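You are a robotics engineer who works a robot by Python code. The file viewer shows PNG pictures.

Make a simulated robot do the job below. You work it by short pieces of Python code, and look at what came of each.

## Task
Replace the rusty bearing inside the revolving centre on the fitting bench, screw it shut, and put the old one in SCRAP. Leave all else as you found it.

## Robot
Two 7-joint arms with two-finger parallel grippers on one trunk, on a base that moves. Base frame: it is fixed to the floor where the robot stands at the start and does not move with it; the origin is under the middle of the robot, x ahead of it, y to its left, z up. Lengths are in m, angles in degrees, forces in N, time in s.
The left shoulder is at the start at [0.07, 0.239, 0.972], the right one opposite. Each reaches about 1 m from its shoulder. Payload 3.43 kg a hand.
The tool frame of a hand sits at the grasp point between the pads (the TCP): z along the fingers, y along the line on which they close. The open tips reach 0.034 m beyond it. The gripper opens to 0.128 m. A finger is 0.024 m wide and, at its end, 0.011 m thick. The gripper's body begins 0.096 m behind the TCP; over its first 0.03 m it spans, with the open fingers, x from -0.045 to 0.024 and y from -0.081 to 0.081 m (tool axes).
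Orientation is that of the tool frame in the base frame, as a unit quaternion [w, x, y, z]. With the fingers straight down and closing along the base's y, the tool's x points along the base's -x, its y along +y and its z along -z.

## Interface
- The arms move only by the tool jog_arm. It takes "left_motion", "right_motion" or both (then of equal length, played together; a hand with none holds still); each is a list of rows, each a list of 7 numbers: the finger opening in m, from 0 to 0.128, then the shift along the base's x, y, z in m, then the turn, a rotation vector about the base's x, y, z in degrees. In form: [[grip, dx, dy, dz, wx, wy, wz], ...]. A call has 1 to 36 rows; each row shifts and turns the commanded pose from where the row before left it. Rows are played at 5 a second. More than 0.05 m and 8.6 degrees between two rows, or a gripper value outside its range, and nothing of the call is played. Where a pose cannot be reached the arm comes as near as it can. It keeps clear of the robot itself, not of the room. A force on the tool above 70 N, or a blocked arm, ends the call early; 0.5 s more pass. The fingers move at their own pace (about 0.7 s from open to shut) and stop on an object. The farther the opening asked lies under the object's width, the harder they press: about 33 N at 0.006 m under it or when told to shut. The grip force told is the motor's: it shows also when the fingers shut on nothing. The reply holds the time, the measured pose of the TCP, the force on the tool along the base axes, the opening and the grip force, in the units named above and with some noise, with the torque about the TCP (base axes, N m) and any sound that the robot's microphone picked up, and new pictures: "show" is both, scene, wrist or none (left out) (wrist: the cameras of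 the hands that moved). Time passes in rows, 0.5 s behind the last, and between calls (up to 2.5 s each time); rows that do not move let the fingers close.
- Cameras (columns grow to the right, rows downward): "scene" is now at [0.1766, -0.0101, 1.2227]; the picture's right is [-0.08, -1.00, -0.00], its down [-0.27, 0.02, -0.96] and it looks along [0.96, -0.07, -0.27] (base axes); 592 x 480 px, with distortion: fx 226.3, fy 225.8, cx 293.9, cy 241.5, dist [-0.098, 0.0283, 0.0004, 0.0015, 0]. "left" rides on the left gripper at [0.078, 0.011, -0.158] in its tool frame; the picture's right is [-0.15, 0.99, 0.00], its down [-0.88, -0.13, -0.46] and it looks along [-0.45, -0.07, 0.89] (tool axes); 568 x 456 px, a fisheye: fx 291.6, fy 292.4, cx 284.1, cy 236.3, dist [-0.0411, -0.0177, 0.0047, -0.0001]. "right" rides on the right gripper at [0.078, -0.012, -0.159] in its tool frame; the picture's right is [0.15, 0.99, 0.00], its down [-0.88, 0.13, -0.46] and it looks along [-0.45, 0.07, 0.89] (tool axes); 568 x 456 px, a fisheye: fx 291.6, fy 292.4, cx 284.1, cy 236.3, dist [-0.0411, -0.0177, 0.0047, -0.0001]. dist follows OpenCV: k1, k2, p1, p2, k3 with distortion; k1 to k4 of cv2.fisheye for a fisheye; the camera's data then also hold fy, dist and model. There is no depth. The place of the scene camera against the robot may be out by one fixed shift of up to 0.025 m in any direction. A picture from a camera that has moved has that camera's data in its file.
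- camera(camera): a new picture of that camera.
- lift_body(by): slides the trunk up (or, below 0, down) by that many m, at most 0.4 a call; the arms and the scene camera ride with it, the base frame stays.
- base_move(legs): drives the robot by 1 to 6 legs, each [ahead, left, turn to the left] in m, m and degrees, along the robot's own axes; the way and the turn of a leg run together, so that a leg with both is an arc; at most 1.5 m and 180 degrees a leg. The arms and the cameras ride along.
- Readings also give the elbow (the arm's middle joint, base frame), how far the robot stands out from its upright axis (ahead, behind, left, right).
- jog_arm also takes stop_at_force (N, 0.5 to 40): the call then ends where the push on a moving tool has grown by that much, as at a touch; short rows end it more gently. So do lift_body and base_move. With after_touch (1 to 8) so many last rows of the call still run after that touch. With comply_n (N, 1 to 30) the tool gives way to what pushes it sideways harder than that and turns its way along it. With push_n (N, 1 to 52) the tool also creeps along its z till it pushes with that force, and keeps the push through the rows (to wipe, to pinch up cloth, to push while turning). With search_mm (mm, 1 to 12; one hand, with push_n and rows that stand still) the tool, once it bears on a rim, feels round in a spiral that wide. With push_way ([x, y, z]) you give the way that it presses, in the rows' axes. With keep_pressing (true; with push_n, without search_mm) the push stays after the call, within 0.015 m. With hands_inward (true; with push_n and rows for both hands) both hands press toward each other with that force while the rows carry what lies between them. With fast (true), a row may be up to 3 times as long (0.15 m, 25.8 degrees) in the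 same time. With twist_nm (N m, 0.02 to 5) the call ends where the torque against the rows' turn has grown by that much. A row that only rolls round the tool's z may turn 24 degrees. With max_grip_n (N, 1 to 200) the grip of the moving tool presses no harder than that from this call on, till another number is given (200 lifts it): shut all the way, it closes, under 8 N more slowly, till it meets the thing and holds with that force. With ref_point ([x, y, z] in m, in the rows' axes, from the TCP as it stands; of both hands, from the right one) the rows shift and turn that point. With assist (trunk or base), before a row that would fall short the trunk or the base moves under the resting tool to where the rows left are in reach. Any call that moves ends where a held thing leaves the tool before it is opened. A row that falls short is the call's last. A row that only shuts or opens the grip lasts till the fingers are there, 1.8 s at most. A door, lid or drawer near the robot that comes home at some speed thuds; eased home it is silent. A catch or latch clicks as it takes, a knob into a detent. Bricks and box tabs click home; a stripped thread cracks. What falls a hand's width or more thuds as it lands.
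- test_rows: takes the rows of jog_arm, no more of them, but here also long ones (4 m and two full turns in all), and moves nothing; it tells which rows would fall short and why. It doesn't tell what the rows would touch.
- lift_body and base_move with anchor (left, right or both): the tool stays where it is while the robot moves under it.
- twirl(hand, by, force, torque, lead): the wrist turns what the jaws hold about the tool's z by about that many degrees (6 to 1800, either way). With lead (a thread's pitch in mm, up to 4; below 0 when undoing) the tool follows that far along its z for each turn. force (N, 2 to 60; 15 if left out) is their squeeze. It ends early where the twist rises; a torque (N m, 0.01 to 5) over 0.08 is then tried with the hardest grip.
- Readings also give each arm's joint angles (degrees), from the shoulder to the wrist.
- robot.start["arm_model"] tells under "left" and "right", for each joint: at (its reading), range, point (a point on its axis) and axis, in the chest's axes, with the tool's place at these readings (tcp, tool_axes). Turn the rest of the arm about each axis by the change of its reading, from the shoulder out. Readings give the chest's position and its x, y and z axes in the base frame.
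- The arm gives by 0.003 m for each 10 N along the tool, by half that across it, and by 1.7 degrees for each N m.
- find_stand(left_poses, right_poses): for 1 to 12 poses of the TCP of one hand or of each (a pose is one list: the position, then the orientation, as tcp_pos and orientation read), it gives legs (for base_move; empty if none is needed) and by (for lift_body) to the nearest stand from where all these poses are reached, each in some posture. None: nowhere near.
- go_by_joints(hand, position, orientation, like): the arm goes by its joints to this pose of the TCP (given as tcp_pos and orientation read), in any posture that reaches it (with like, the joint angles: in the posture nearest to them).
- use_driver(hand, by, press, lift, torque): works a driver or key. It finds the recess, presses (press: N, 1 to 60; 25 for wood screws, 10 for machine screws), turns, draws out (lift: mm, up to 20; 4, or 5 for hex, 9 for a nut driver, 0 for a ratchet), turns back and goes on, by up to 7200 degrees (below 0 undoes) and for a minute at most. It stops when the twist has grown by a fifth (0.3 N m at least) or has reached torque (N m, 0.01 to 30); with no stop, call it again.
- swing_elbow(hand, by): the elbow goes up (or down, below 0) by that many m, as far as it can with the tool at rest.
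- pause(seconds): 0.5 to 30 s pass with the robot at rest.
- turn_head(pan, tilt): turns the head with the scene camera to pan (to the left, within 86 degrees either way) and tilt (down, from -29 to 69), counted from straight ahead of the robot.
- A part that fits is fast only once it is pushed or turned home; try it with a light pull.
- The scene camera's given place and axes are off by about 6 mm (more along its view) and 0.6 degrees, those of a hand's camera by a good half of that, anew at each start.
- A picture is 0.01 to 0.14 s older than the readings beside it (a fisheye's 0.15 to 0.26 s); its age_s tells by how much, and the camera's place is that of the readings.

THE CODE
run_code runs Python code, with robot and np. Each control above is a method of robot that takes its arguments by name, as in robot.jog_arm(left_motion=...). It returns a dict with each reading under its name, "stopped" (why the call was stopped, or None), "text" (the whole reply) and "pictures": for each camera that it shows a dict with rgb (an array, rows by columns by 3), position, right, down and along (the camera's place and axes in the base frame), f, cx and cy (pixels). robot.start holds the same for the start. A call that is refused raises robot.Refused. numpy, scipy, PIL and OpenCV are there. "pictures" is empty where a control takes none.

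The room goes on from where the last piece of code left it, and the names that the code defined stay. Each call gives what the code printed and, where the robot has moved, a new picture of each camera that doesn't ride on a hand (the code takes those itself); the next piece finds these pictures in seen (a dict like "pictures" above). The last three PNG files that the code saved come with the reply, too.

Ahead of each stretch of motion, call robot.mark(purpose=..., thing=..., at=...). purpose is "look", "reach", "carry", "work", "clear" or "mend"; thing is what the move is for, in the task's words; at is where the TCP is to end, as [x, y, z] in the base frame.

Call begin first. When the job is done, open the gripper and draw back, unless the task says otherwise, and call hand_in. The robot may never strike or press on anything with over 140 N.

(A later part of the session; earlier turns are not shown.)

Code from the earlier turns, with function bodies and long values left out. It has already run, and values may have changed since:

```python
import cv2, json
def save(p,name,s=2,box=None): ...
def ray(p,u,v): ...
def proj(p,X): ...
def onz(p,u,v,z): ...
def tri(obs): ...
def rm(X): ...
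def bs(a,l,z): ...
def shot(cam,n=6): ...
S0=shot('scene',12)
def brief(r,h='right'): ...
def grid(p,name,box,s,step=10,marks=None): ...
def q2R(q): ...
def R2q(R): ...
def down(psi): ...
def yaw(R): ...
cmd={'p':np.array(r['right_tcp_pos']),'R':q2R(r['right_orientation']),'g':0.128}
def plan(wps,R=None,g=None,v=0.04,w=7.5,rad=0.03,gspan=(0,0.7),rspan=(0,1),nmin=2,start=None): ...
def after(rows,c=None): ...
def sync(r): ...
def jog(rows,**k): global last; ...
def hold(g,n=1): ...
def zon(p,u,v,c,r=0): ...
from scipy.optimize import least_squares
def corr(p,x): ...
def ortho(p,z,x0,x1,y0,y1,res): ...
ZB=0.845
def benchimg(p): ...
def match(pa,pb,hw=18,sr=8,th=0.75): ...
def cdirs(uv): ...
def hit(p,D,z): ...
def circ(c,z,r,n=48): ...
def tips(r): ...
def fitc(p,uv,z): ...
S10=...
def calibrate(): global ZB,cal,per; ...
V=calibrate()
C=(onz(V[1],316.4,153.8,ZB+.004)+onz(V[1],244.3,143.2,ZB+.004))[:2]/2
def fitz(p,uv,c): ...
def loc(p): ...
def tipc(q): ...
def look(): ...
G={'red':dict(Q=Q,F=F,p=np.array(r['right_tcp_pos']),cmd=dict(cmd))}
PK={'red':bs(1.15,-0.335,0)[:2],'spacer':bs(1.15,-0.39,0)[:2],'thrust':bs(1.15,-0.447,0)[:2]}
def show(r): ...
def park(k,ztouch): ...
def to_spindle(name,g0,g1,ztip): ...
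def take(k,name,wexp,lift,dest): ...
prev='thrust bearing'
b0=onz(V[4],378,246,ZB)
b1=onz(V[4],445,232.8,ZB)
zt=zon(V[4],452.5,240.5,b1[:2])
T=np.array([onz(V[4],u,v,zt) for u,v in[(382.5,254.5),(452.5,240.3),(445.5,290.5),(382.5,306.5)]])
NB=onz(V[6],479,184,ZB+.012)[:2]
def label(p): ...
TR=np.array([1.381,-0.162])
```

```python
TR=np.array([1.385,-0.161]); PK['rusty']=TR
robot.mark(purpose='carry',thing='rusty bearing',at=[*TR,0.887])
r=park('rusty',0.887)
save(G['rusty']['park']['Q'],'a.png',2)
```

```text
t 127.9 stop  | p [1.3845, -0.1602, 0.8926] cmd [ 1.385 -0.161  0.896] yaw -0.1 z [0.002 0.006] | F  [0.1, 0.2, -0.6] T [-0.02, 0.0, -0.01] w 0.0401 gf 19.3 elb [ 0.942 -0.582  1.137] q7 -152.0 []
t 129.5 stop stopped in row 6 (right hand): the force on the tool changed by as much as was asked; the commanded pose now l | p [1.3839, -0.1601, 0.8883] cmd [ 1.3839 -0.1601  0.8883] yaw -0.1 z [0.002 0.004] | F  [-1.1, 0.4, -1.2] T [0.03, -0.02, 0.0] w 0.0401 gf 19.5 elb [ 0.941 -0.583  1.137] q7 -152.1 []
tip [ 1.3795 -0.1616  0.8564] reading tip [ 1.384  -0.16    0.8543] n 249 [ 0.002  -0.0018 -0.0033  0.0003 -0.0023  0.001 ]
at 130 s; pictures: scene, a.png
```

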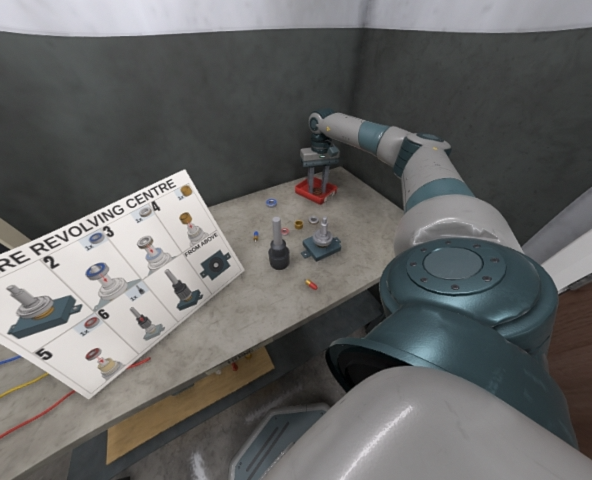

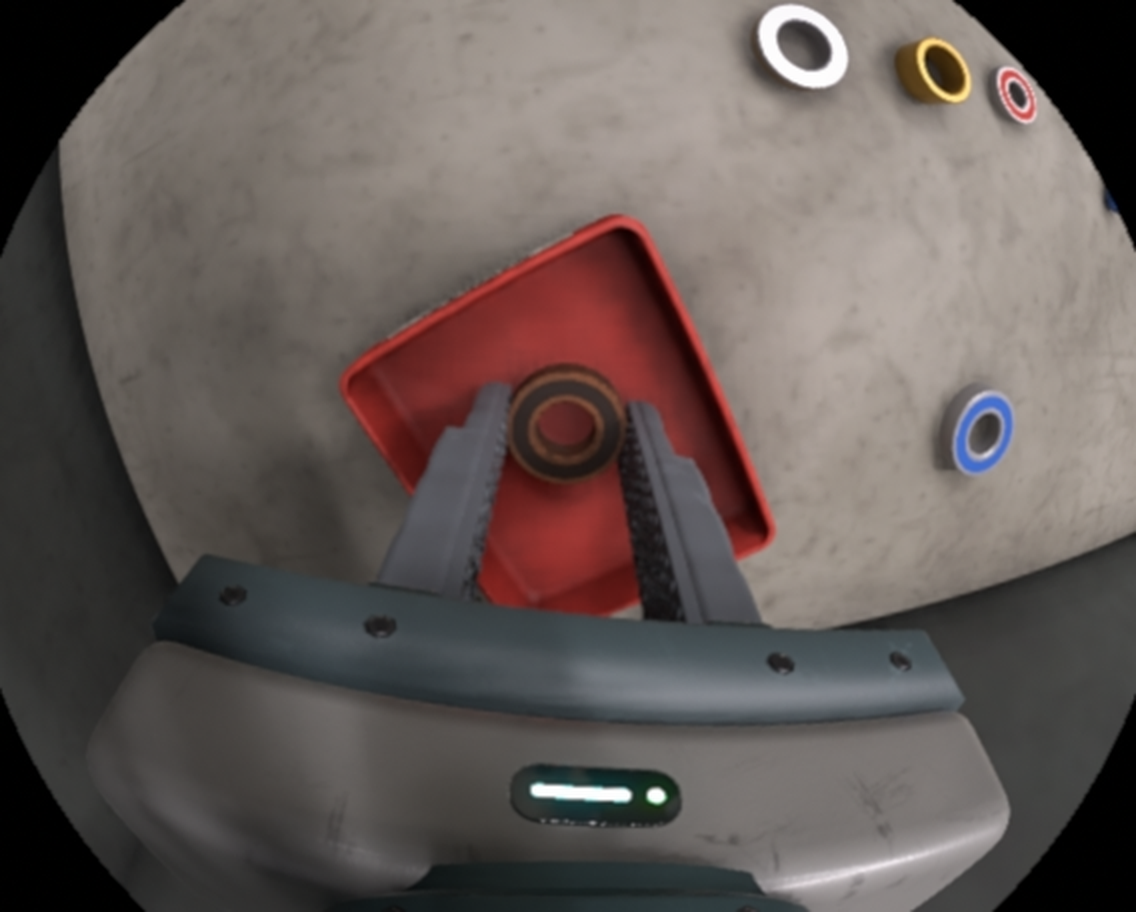

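```python
Qp=G['rusty']['park']['Q']; print(onz(Qp,984/2-.5,433/2-.5,ZB+.012))
robot.mark(purpose='clear',thing='rusty bearing',at=[*TR,0.94])
jog(hold(0.053,1))
tg=NB+np.array([0.004,0.001])
robot.mark(purpose='reach',thing='new bearing',at=[*tg,0.884])
r=jog(plan([[*cmd['p'][:2],0.955],[*tg,0.955],[*tg,0.902]],g=0.064,gspan=(0.3,0.7),rad=0.035,v=0.035)+hold(0.064,1))
Q,F=look(); grid(Q,'a.png',(225,135,345,265),8,marks=proj(Q,[F]))
def colring(q,kind,z,near,rad=0.03):
    im,xs,ys=ortho(q,z,near[0]-rad,near[0]+rad,near[1]-rad,near[1]+rad,0.0002); f=im.astype(float)+1; s=f.sum(2)
    m={'blue':(f[...,2]-f[...,0])/s>0.13,'red':(f[...,0]-f[...,1])/s>0.17}[kind]
    n,lab,st,ce=cv2.connectedComponentsWithStats(m.astype(np.uint8)); k=1+st[1:,4].argmax()
    cs,_=cv2.findContours((lab==k).astype(np.uint8),cv2.RETR_EXTERNAL,cv2.CHAIN_APPROX_NONE); P=cs[0][:,0]*0.0002+[xs[0],ys[0]]
    s=least_squares(lambda x:np.linalg.norm(P-x[:2],axis=1)-x[2],np.r_[P.mean(0),.015],loss='soft_l1',f_scale=.0002); return s.x,round(float(s.fun.std()),5)
print(colring(Q,'blue',ZB+.012,NB))
```

```text
[1.3533 0.0202 0.8602]
t 130.1 stop  | p [1.3842, -0.1603, 0.8883] cmd [ 1.3839 -0.1601  0.8883] yaw -0.1 z [0.002 0.004] | F [-0.31, -0.21, 0.51] [0.1, -0.2, 0.6] T [-0.05, 0.05, -0.03] w 0.0532 gf 0.2 elb [ 0.94  -0.58   1.133] q7 -152.2 []
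t 132.8 stop  | p [1.3578, 0.0217, 0.902] cmd [1.3573 0.0226 0.902 ] yaw -0.2 z [0.004 0.004] | F  [-0.2, -0.7, -0.1] T [0.04, 0.0, -0.04] w 0.0633 gf 0.1 elb [ 1.    -0.514  1.115] q7 -131.3 []
tip [1.3536 0.0206 0.8712] reading tip [1.3579 0.0218 0.868 ] n 292 [ 0.0005 -0.0025 -0.0031 -0.0026 -0.0026  0.0012]
(array([1.3542, 0.0217, 0.0186]), 9e-05)
at 133 s; pictures: scene, a.png
```

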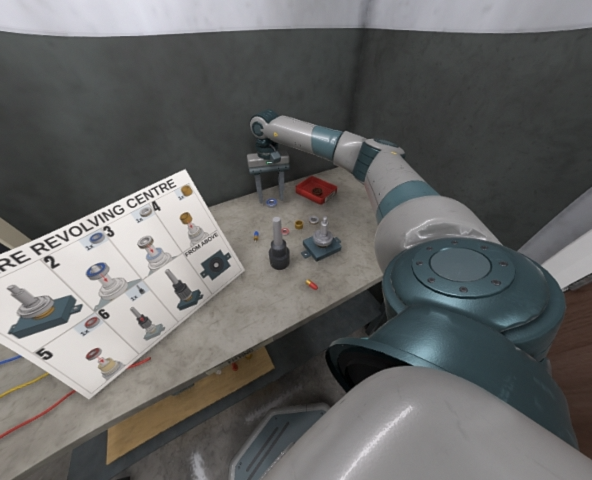

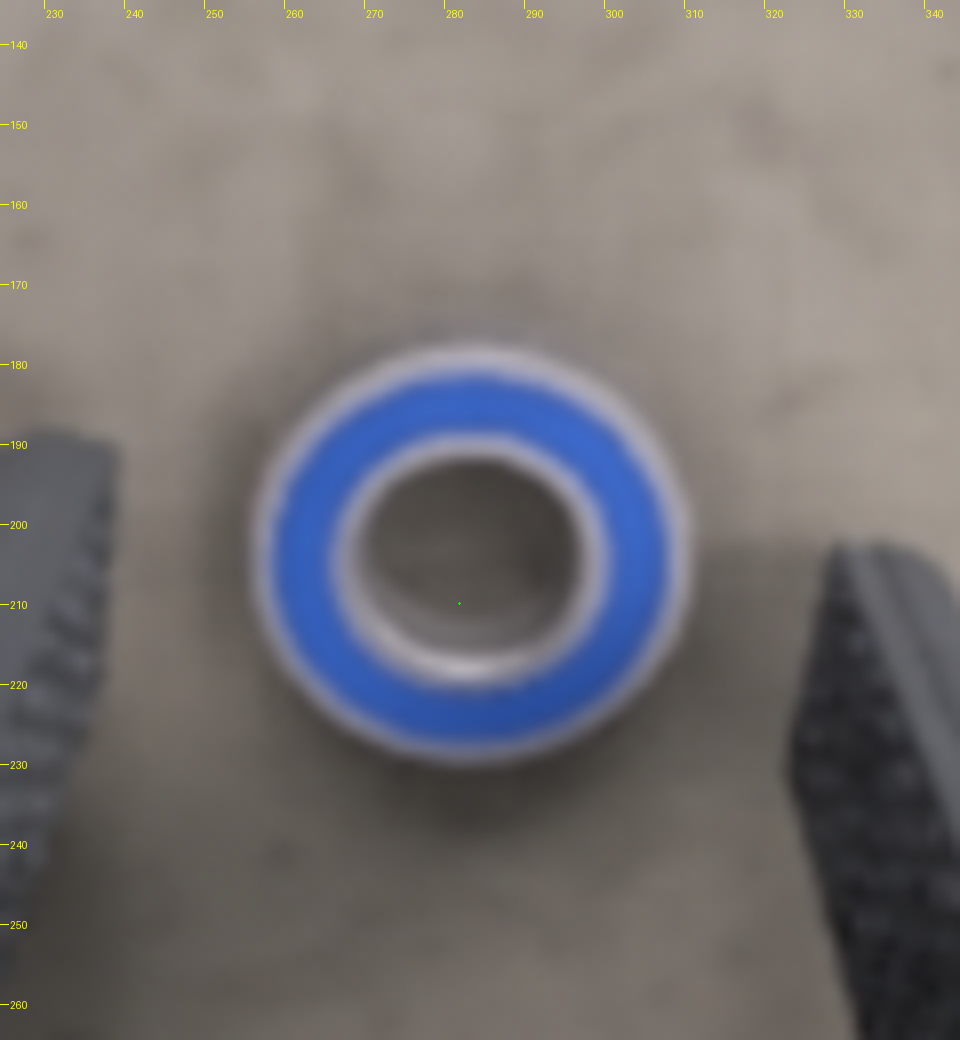

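```python
d=np.r_[1.3542,0.0217,0.8520]-F
r=jog(plan([cmd['p']+d],g=0.056,v=0.008,nmin=3),stop_at_force=8)
r=jog(hold(0.034,2),max_grip_n=28)
Q,F=look(); grid(Q,'a.png',(225,135,345,265),8,marks=proj(Q,[F]))
c,e=colring(Q,'blue',ZB+.012,NB); print(c,e)
def tocam(q,X): return np.stack([q['right'],q['down'],q['along']])@(np.array(X)-q['position'])
def fromcam(q,x): return q['position']+np.stack([q['right'],q['down'],q['along']]).T@x
held=tocam(Q,[c[0],c[1],ZB+.012]); Qg=Q
```

```text
t 134.4 stop  | p [1.3583, 0.0228, 0.8841] cmd [1.358  0.0236 0.8828] yaw -0.0 z [0.002 0.   ] | F  [1.4, -0.8, 3.5] T [-0.11, -0.04, 0.05] w 0.0552 gf 0.4 elb [ 1.002 -0.513  1.107] q7 -131.8 []
t 135.4 stop  | p [1.3587, 0.022, 0.8842] cmd [1.358  0.0236 0.8828] yaw -0.0 z [0. 0.] | F [-0.24, -0.22, 3.98] [-1.2, -0.1, 4.2] T [-0.03, 0.0, -0.02] w 0.0404 gf 25.7 elb [ 1.003 -0.511  1.108] q7 -131.9 []
tip [1.3541 0.0211 0.8528] reading tip [1.3587 0.022  0.8502] n 297 [ 0.0001 -0.0017 -0.0036 -0.0028 -0.0021  0.0003]
[1.3542 0.0215 0.0186] 8e-05
at 135 s; pictures: scene, a.png
```

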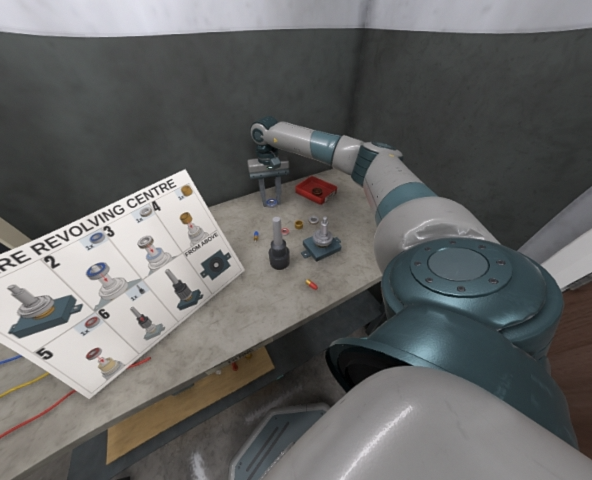

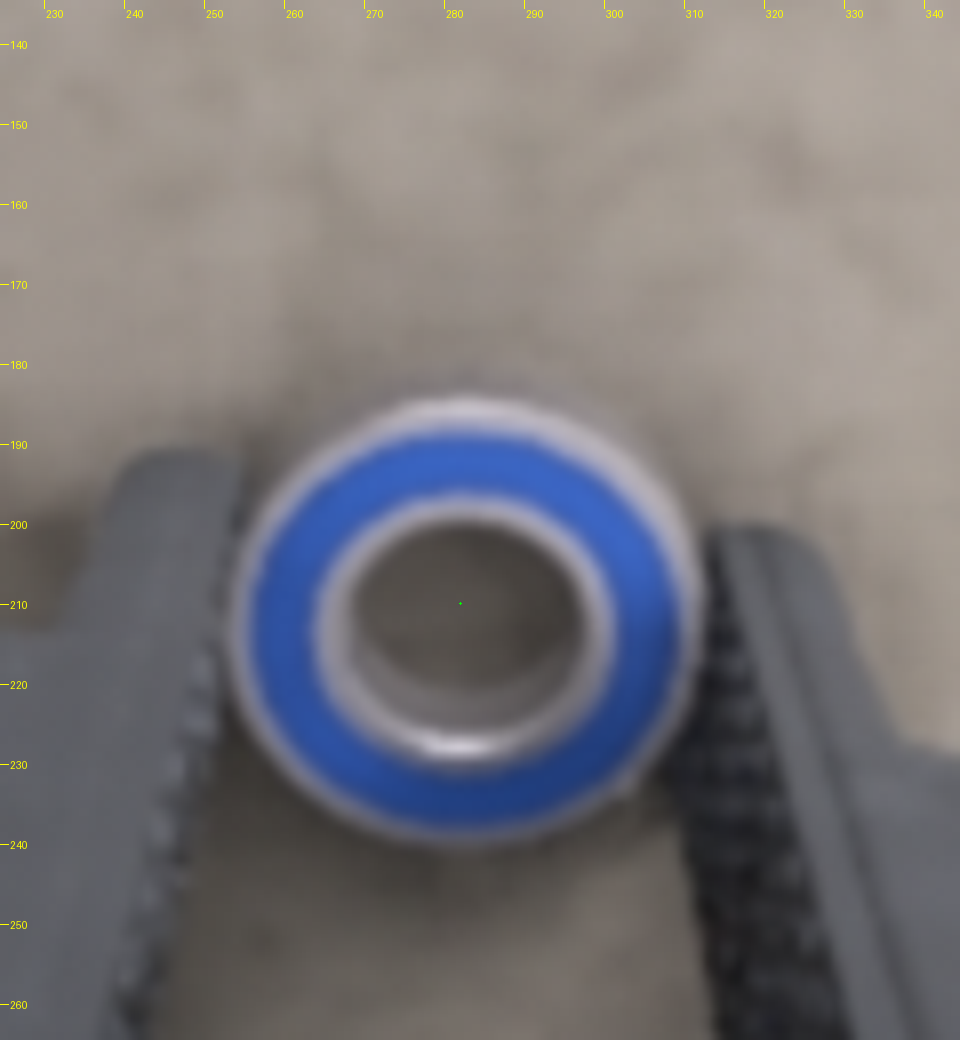

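```python
CC=np.array([1.1064,-0.0895])
def over(name,zend,zh=1.012):
    robot.mark(purpose='carry',thing=name,at=[*CC,zend])
    r=jog(plan([[*cmd['p'][:2],1.035],[*CC,1.04],[*CC,zh]],down(-73.5),rspan=(0.1,0.9),rad=0.05,v=0.035,w=8.3)+hold(cmd['g'],1))
    return check()
def check():
    Q,F=look(); X=fromcam(Q,held); print('ring top',X,'err mm',(C-X[:2])*1000)
    grid(Q,'a.png',(225,135,345,265),8,marks=proj(Q,np.r_[[X],circ(C,.9007,.0289),circ(X,X[2],RR)])); return Q,F,X
RR=0.0186
Q,F,X=over('new bearing',0.949)
```

```text
t 138.8 stop  | p [1.1063, -0.0908, 1.0132] cmd [ 1.1064 -0.0895  1.012 ] yaw -73.6 z [-0.004 -0.002] | F  [-0.5, -0.3, 0.0] T [0.0, 0.0, -0.03] w 0.0402 gf 25.8 elb [ 0.814 -0.655  1.212] q7 -34.7 []
tip [ 1.1063 -0.089   0.9827] reading tip [ 1.1062 -0.0909  0.9792] n 546 [-0.0014  0.0013 -0.0031  0.0015  0.0016  0.0018]
ring top [ 1.1068 -0.0889  0.9902] err mm [-1.5454  0.5948]
at 139 s; pictures: scene, a.png
```

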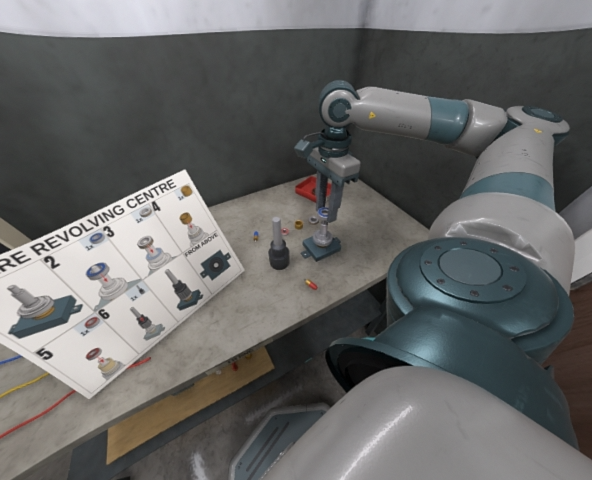

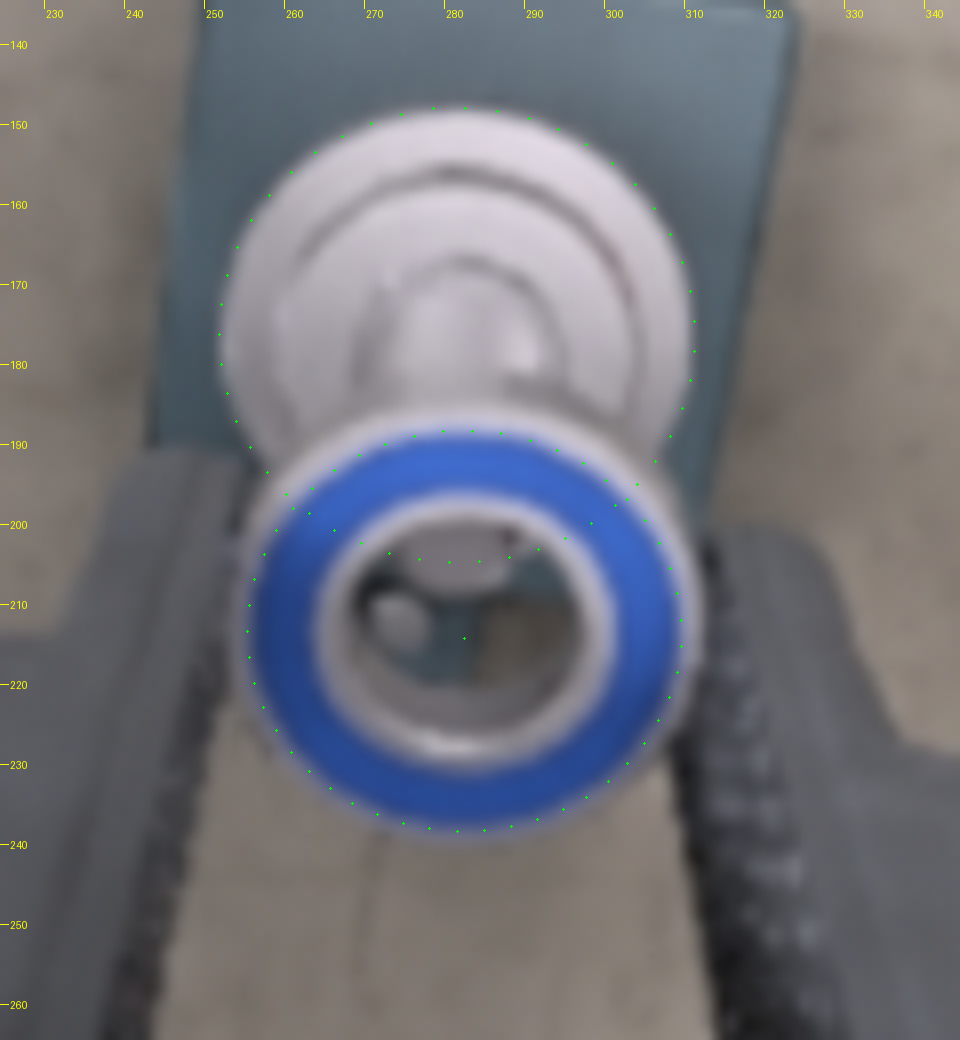

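```python
def lower(dz,dxy=(0,0),step=0.004,f=6,tail=1):
    n=max(2,int(np.ceil(abs(dz)/step))); g=cmd['g']
    rows=[[g,dxy[0]/2*(i<2),dxy[1]/2*(i<2),dz/n,0,0,0] for i in range(n)]+hold(g,tail)
    return jog([[float(x) for x in w] for w in rows],stop_at_force=f)
r=lower(0.9705-X[2],(-0.0011,0.0006)); Q,F,X=check()
```

```text
t 140.4 stop  | p [1.105, -0.0891, 0.9927] cmd [ 1.1053 -0.0889  0.9923] yaw -73.6 z [-0.004 -0.002] | F  [0.5, -0.6, 0.0] T [0.02, 0.0, 0.0] w 0.0402 gf 25.0 elb [ 0.816 -0.657  1.212] q7 -34.6 []
tip [ 1.104  -0.0881  0.961 ] reading tip [ 1.1049 -0.0892  0.9587] n 523 [-0.0015  0.0011 -0.0003  0.0004 -0.0004 -0.0002]
ring top [ 1.1045 -0.0881  0.9684] err mm [ 0.7805 -0.2808]
at 140 s; pictures: scene, a.png
```

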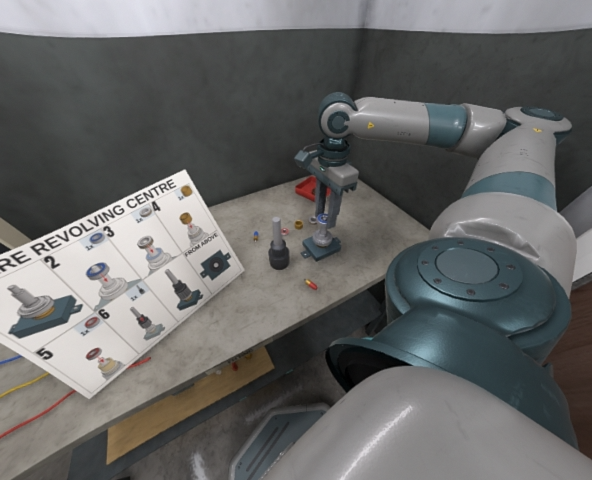

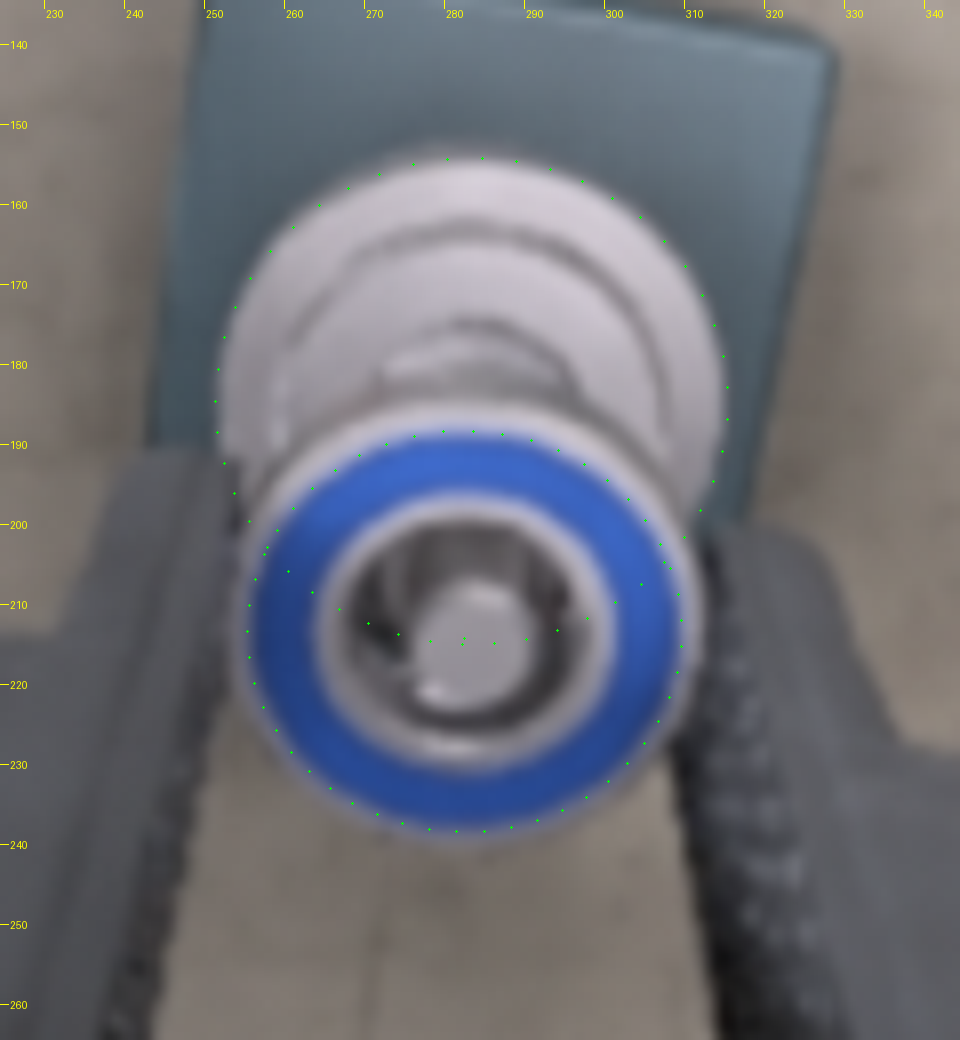

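```python
r=lower(-0.050,(0.0008,-0.0003),f=8); Q,F,X=check()
```

```text
t 143.6 stop stopped in row 14 (right hand): the force on the tool changed by as much as was asked; the commanded pose now  | p [1.1058, -0.09, 0.949] cmd [ 1.1058 -0.09    0.949 ] yaw -73.6 z [-0.004 -0.002] | F  [-1.5, -1.0, 0.2] T [-0.05, 0.05, 0.03] w 0.0402 gf 25.5 elb [ 0.817 -0.658  1.21 ] q7 -34.9 []
tip [ 1.1053 -0.0887  0.9178] reading tip [ 1.1057 -0.0901  0.915 ] n 438 [ 0.0003 -0.     -0.0009  0.0002 -0.      0.0008]
ring top [ 1.1058 -0.0886  0.9252] err mm [-0.5392  0.3033]
at 144 s; pictures: scene, a.png
```

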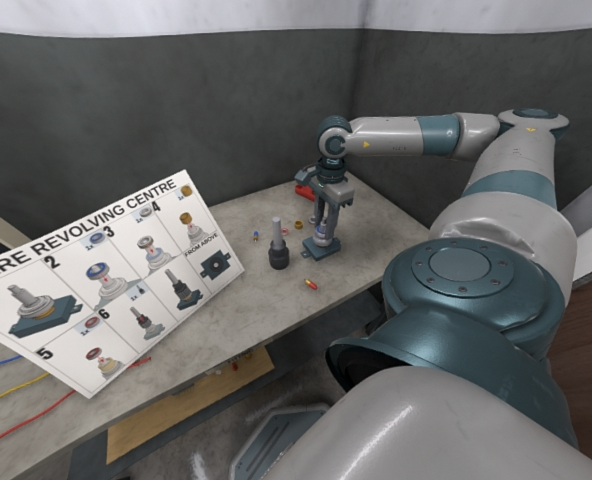

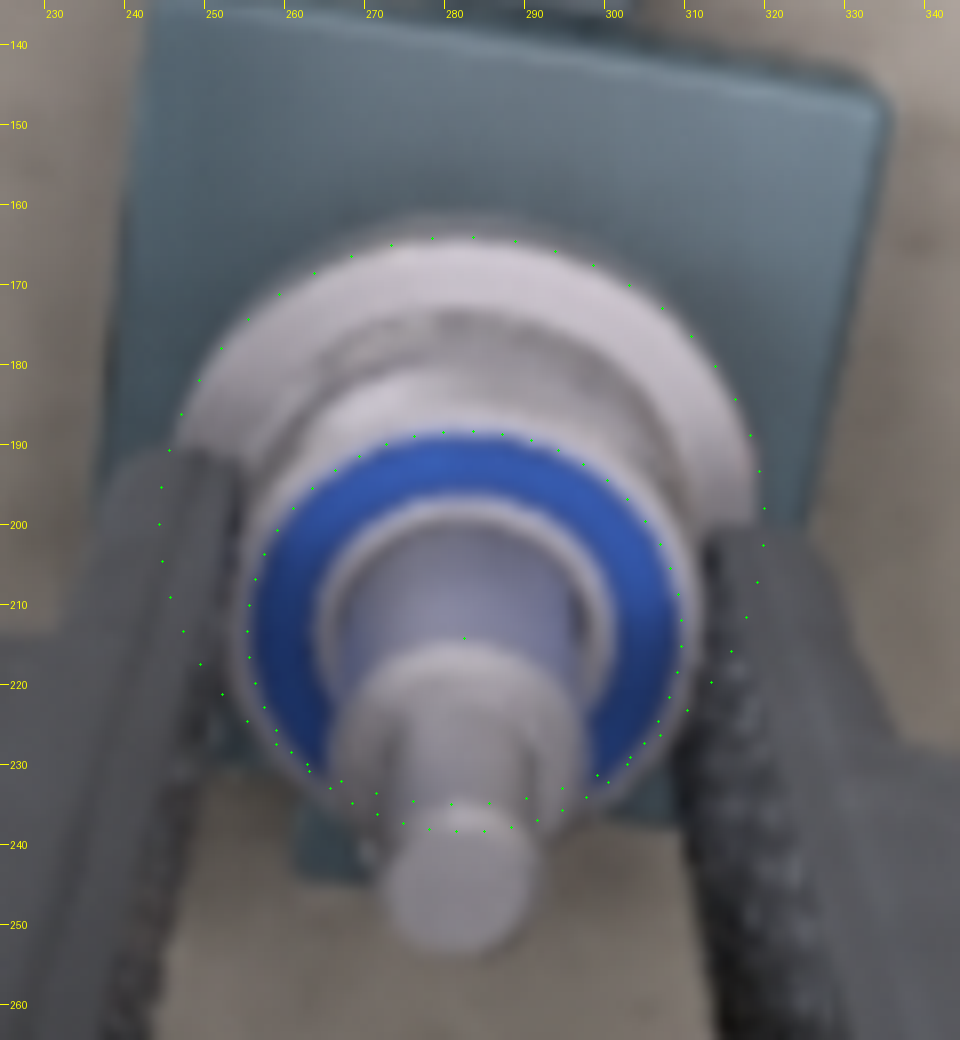

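```python
from scipy.ndimage import map_coordinates
from scipy.optimize import minimize
def edgering(q,z,near,radii,w=(1,1,1)):
    g=q['rgb'].astype(float)@np.array(w,float)
    def samp(c,r): uv=proj(q,circ(c,z,r,72)); return map_coordinates(g,[uv[:,1],uv[:,0]],order=1).mean()
    def f(c): return -sum(s*(samp(c,r-.0007)-samp(c,r+.0007)) for r,s in radii)
    best=min((np.array(near)+[a,b] for a in np.arange(-.005,.0051,.001) for b in np.arange(-.005,.0051,.001)),key=f)
    return minimize(lambda x:f(best+x/1000),[0,0],method='Nelder-Mead',options=dict(initial_simplex=[[0,0],[.5,0],[0,.5]],xatol=.02)).x/1000+best
def fetch(k,name,g0,g1):
    robot.mark(purpose='clear',thing=prev,at=[*cmd['p'][:2],1.02])
    jog(hold(g0,1)); global Qrel; Qrel=loc(shot('right'))
    tg=G[k]['park']['p'][:2]
    robot.mark(purpose='reach',thing=name,at=[*tg,0.886])
    jog(plan([[*cmd['p'][:2],1.035],[*tg,1.02],[*tg,0.908]],g=g1,gspan=(0.3,0.7),rad=0.035,v=0.035)+hold(g1,1))
    return look()
prev='new bearing'
Q,F=fetch('thrust','thrust bearing',0.058,0.054)
c=edgering(Q,ZB+.010,G['thrust']['park']['F'][:2],[(.0173,1)]); print(c,(c-F[:2])*1000)
grid(Q,'a.png',(225,135,345,265),8,marks=proj(Q,np.r_[[F],circ(c,ZB+.01,.0173)])); grid(shot('scene'),'b.png',(265,165,355,265),10,5)
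```

```text
t 144.3 stop  | p [1.1063, -0.0898, 0.9489] cmd [ 1.1058 -0.09    0.949 ] yaw -73.6 z [-0.0052 -0.0036] | F [-0.9, -0.27, 0.36] [0.0, 0.3, 1.1] T [0.01, -0.01, 0.02] w 0.0582 gf 0.0 elb [ 0.817 -0.658  1.21 ] q7 -34.9 []
t 147.0 stop  | p [1.2282, -0.1016, 0.9092] cmd [ 1.228  -0.1013  0.908 ] yaw -73.5 z [-0.0036 -0.0048] | F  [-0.4, -0.3, 0.0] T [0.03, 0.03, 0.01] w 0.0554 gf 0.1 elb [ 0.864 -0.636  1.181] q7 -50.4 []
tip [ 1.2263 -0.1003  0.8784] reading tip [ 1.2281 -0.1018  0.8752] n 250 [-0.0005  0.0006 -0.0028  0.0018 -0.0004  0.0014]
[ 1.2266 -0.101 ] [ 0.2885 -0.674 ]
at 147 s; pictures: scene, a.png, b.png
```

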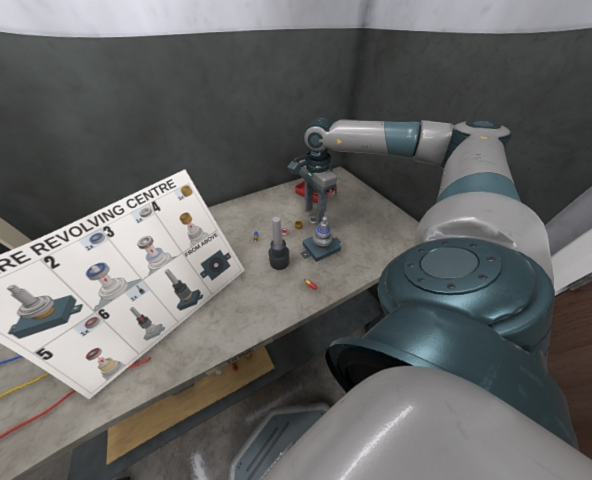

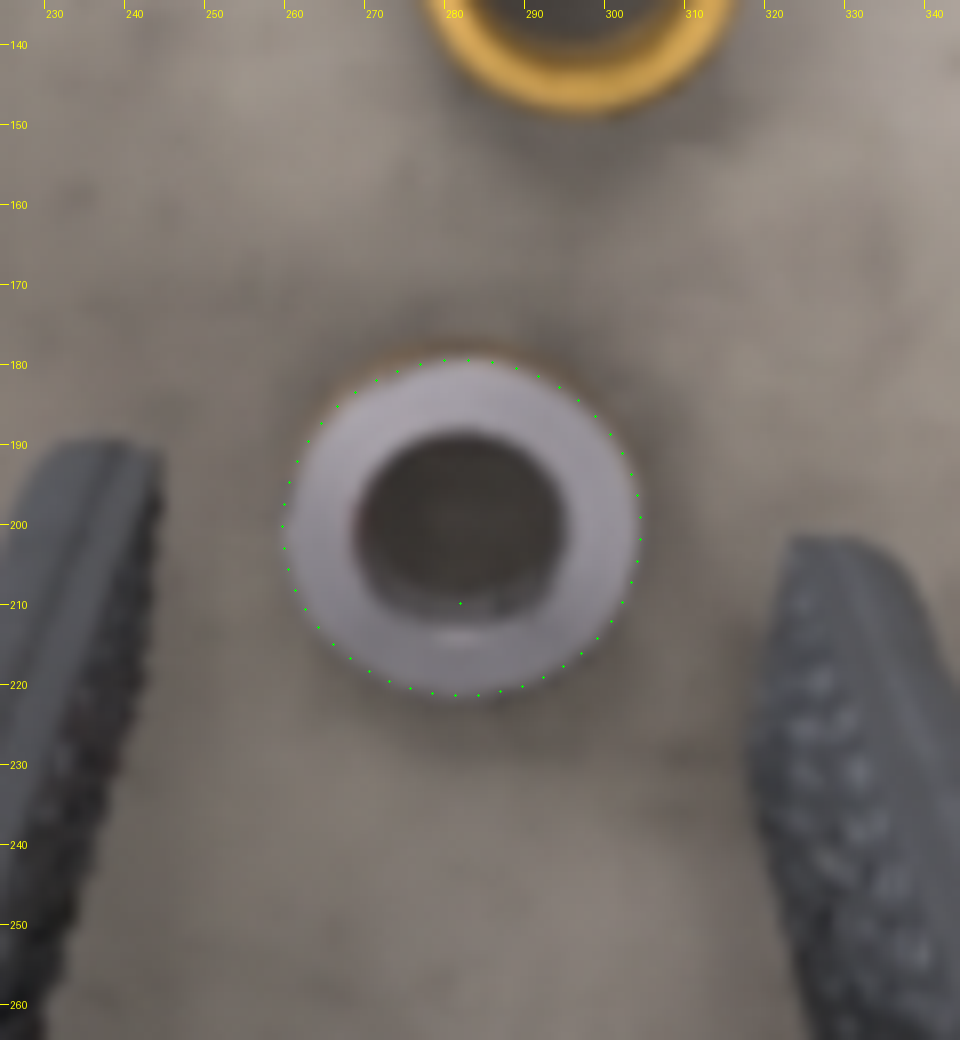

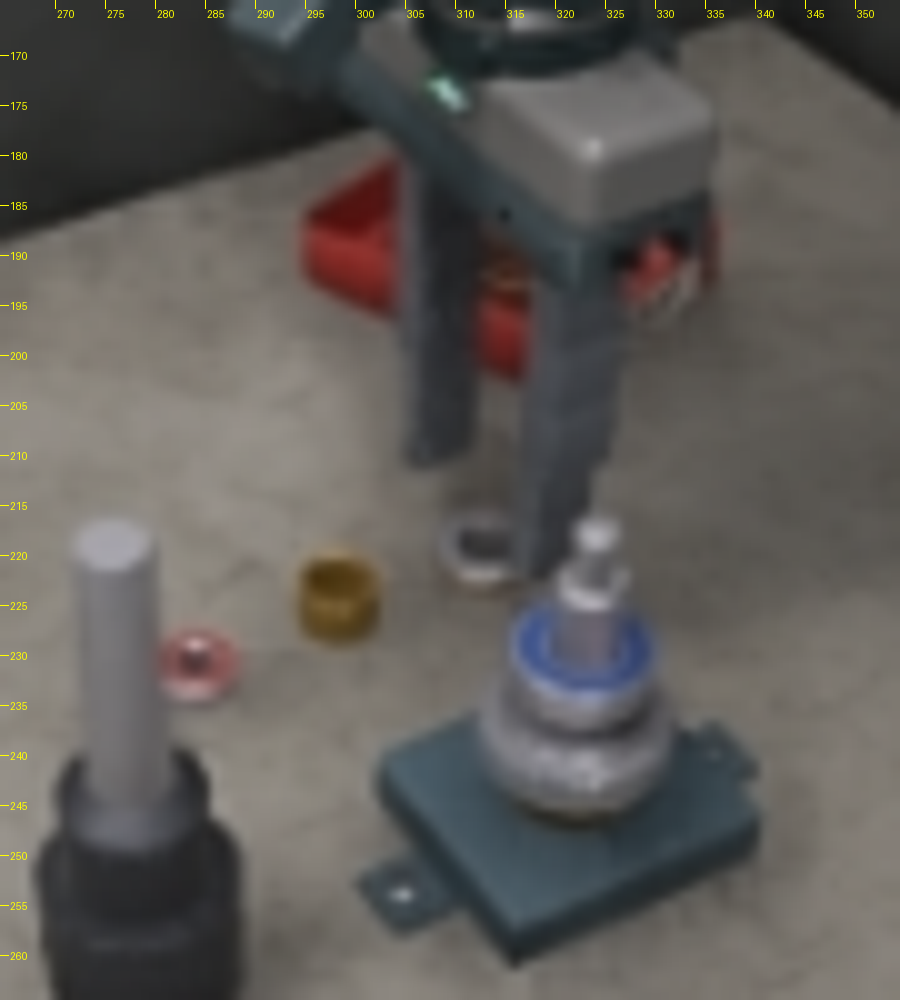

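```python
def grab(c,F,wexp,h,finder,z=0.8855):
    global held,Qg
    tg=np.r_[cmd['p'][:2]+(c-F[:2]),z]
    jog(plan([tg],g=wexp+0.012,v=0.01,nmin=3))
    r=jog(hold(round(wexp-0.008,4),2),max_grip_n=24)
    Qg,F=look(); c=finder(Qg,c); held=tocam(Qg,[c[0],c[1],ZB+h]); print('in hand mm',(c-F[:2])*1000)
    grid(Qg,'c.png',(225,135,345,265),6,marks=proj(Qg,np.r_[[F],circ(c,ZB+h,RR)]))
    return wexp-0.004<r['right_width']<wexp+0.001
RR=0.0173
if grab(c,F,0.035,0.010,lambda q,c:edgering(q,ZB+.010,c,[(.0173,1)])):
    CC=np.array([1.1058,-0.0892])
    Q,F,X=over('thrust bearing',0.961,1.010)
    e=C-X[:2]
    if np.linalg.norm(e)<0.004:
        r=lower(0.9695-X[2],e*0.5); Q,F,X=check()
```

```text
t 148.4 stop  | p [1.229, -0.1009, 0.8865] cmd [ 1.2283 -0.102   0.8855] yaw -73.6 z [-0.0004 -0.0072] | F  [0.3, 0.4, 1.0] T [0.0, -0.02, 0.02] w 0.0463 gf 0.1 elb [ 0.871 -0.631  1.177] q7 -50.1 []
t 149.4 stop  | p [1.2287, -0.1007, 0.8865] cmd [ 1.2283 -0.102   0.8855] yaw -73.5 z [-0.0048 -0.0064] | F [-0.01, -0.13, 0.3] [-0.4, 0.1, -0.2] T [-0.02, -0.02, 0.03] w 0.0332 gf 22.5 elb [ 0.871 -0.631  1.177] q7 -50.2 []
tip [ 1.2263 -0.0997  0.8548] reading tip [ 1.2285 -0.1009  0.8525] n 214 [-0.0011  0.0004 -0.0019  0.0017  0.0006  0.0005]
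in hand mm [ 0.746  -1.0603]
t 152.1 stop  | p [1.1068, -0.0888, 1.011] cmd [ 1.1058 -0.0892  1.01  ] yaw -73.5 z [-0.0024 -0.0032] | F  [0.6, -0.6, 0.0] T [0.01, -0.01, -0.01] w 0.0332 gf 22.0 elb [ 0.815 -0.661  1.209] q7 -34.4 []
tip [ 1.1053 -0.0886  0.9798] reading tip [ 1.1067 -0.0889  0.977 ] n 560 [ 0.0005  0.0003 -0.0007 -0.0009 -0.0017  0.0013]
ring top [ 1.1061 -0.0897  0.9832] err mm [-0.8287  1.3311]
t 153.3 stop  | p [1.1059, -0.0877, 0.9972] cmd [ 1.1054 -0.0885  0.9963] yaw -73.6 z [ 0.0004 -0.0028] | F  [-0.3, -0.2, 0.1] T [0.0, 0.03, 0.0] w 0.0332 gf 22.0 elb [ 0.815 -0.661  1.209] q7 -34.4 []
tip [ 1.1049 -0.0864  0.9654] reading tip [ 1.1059 -0.0878  0.9632] n 559 [-0.0006  0.0007 -0.0023  0.0002 -0.0011  0.0003]
ring top [ 1.1057 -0.0875  0.9688] err mm [-0.428  -0.8774]
at 153 s; pictures: scene, c.png, a.png
```

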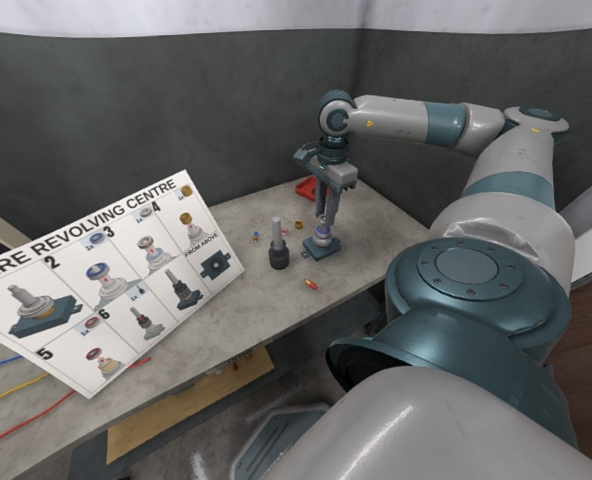

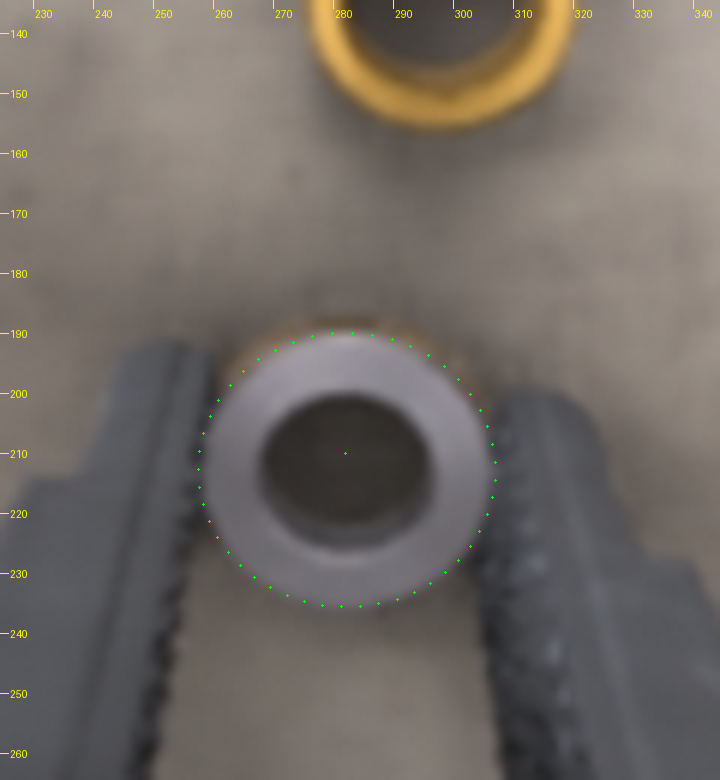

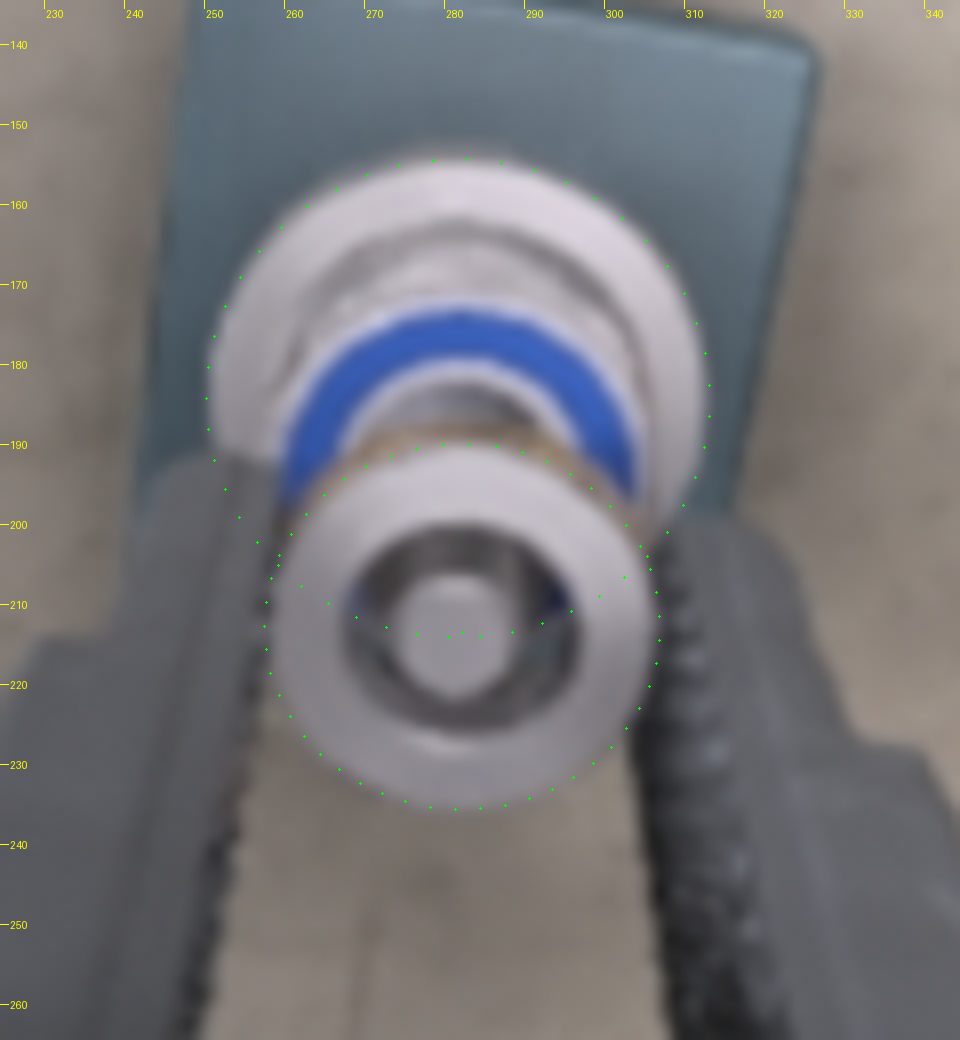

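```python
r=lower(-0.040,(-0.0003,-0.0005),f=8); Q,F,X=check(); grid(Q,'c.png',(225,135,345,265),6)
if r['stopped'] and X[2]<0.937:
    prev='thrust bearing'
    Q,F=fetch('spacer','brass spacer',0.052,0.047)
    fs=lambda q,c:edgering(q,ZB+.019,c,[(.0139,1),(.0106,-1)],(1,.5,-1.2))
    c=fs(Q,G['spacer']['park']['F'][:2]); print(c,(c-F[:2])*1000)
    grid(Q,'a.png',(225,135,345,265),8,marks=proj(Q,np.r_[[F],circ(c,ZB+.019,.0139)])); grid(shot('scene'),'b.png',(265,165,355,265),10,5)
```

```text
t 156.0 stop stopped in row 11 (right hand): the force on the tool changed by as much as was asked; the commanded pose now  | p [1.1065, -0.0879, 0.9638] cmd [ 1.1065 -0.0879  0.9638] yaw -73.6 z [-0.0024 -0.0032] | F  [-1.3, 0.0, 0.3] T [0.04, 0.01, -0.03] w 0.0332 gf 21.7 elb [ 0.812 -0.658  1.211] q7 -34.6 []
tip [ 1.1049 -0.0875  0.9317] reading tip [ 1.1064 -0.088   0.9298] n 481 [-0.0001 -0.0015 -0.0007  0.0009 -0.0002 -0.001 ]
ring top [ 1.1057 -0.0886  0.9351] err mm [-0.4363  0.2399]
t 156.6 stop  | p [1.1064, -0.0879, 0.963] cmd [ 1.1065 -0.0879  0.9638] yaw -73.5 z [-0.0036 -0.0048] | F [-0.12, 0.15, -0.01] [0.2, -1.0, -0.3] T [0.02, -0.01, 0.0] w 0.052 gf 0.0 elb [ 0.817 -0.655  1.212] q7 -34.7 []
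t 159.2 stop  | p [1.2145, -0.0496, 0.9082] cmd [ 1.2157 -0.0475  0.908 ] yaw -73.4 z [-0.0028 -0.0004] | F  [0.6, -0.2, 0.5] T [-0.07, 0.01, -0.03] w 0.049 gf 0.0 elb [ 0.895 -0.614  1.16 ] q7 -42.7 []
tip [ 1.2134 -0.0476  0.8783] reading tip [ 1.2144 -0.0496  0.8742] n 290 [-0.0006  0.0011 -0.0032 -0.0013 -0.0021 -0.0011]
[ 1.2122 -0.045 ] [-1.1732  2.6231]
at 159 s; pictures: scene, c.png, a.png, b.png
```

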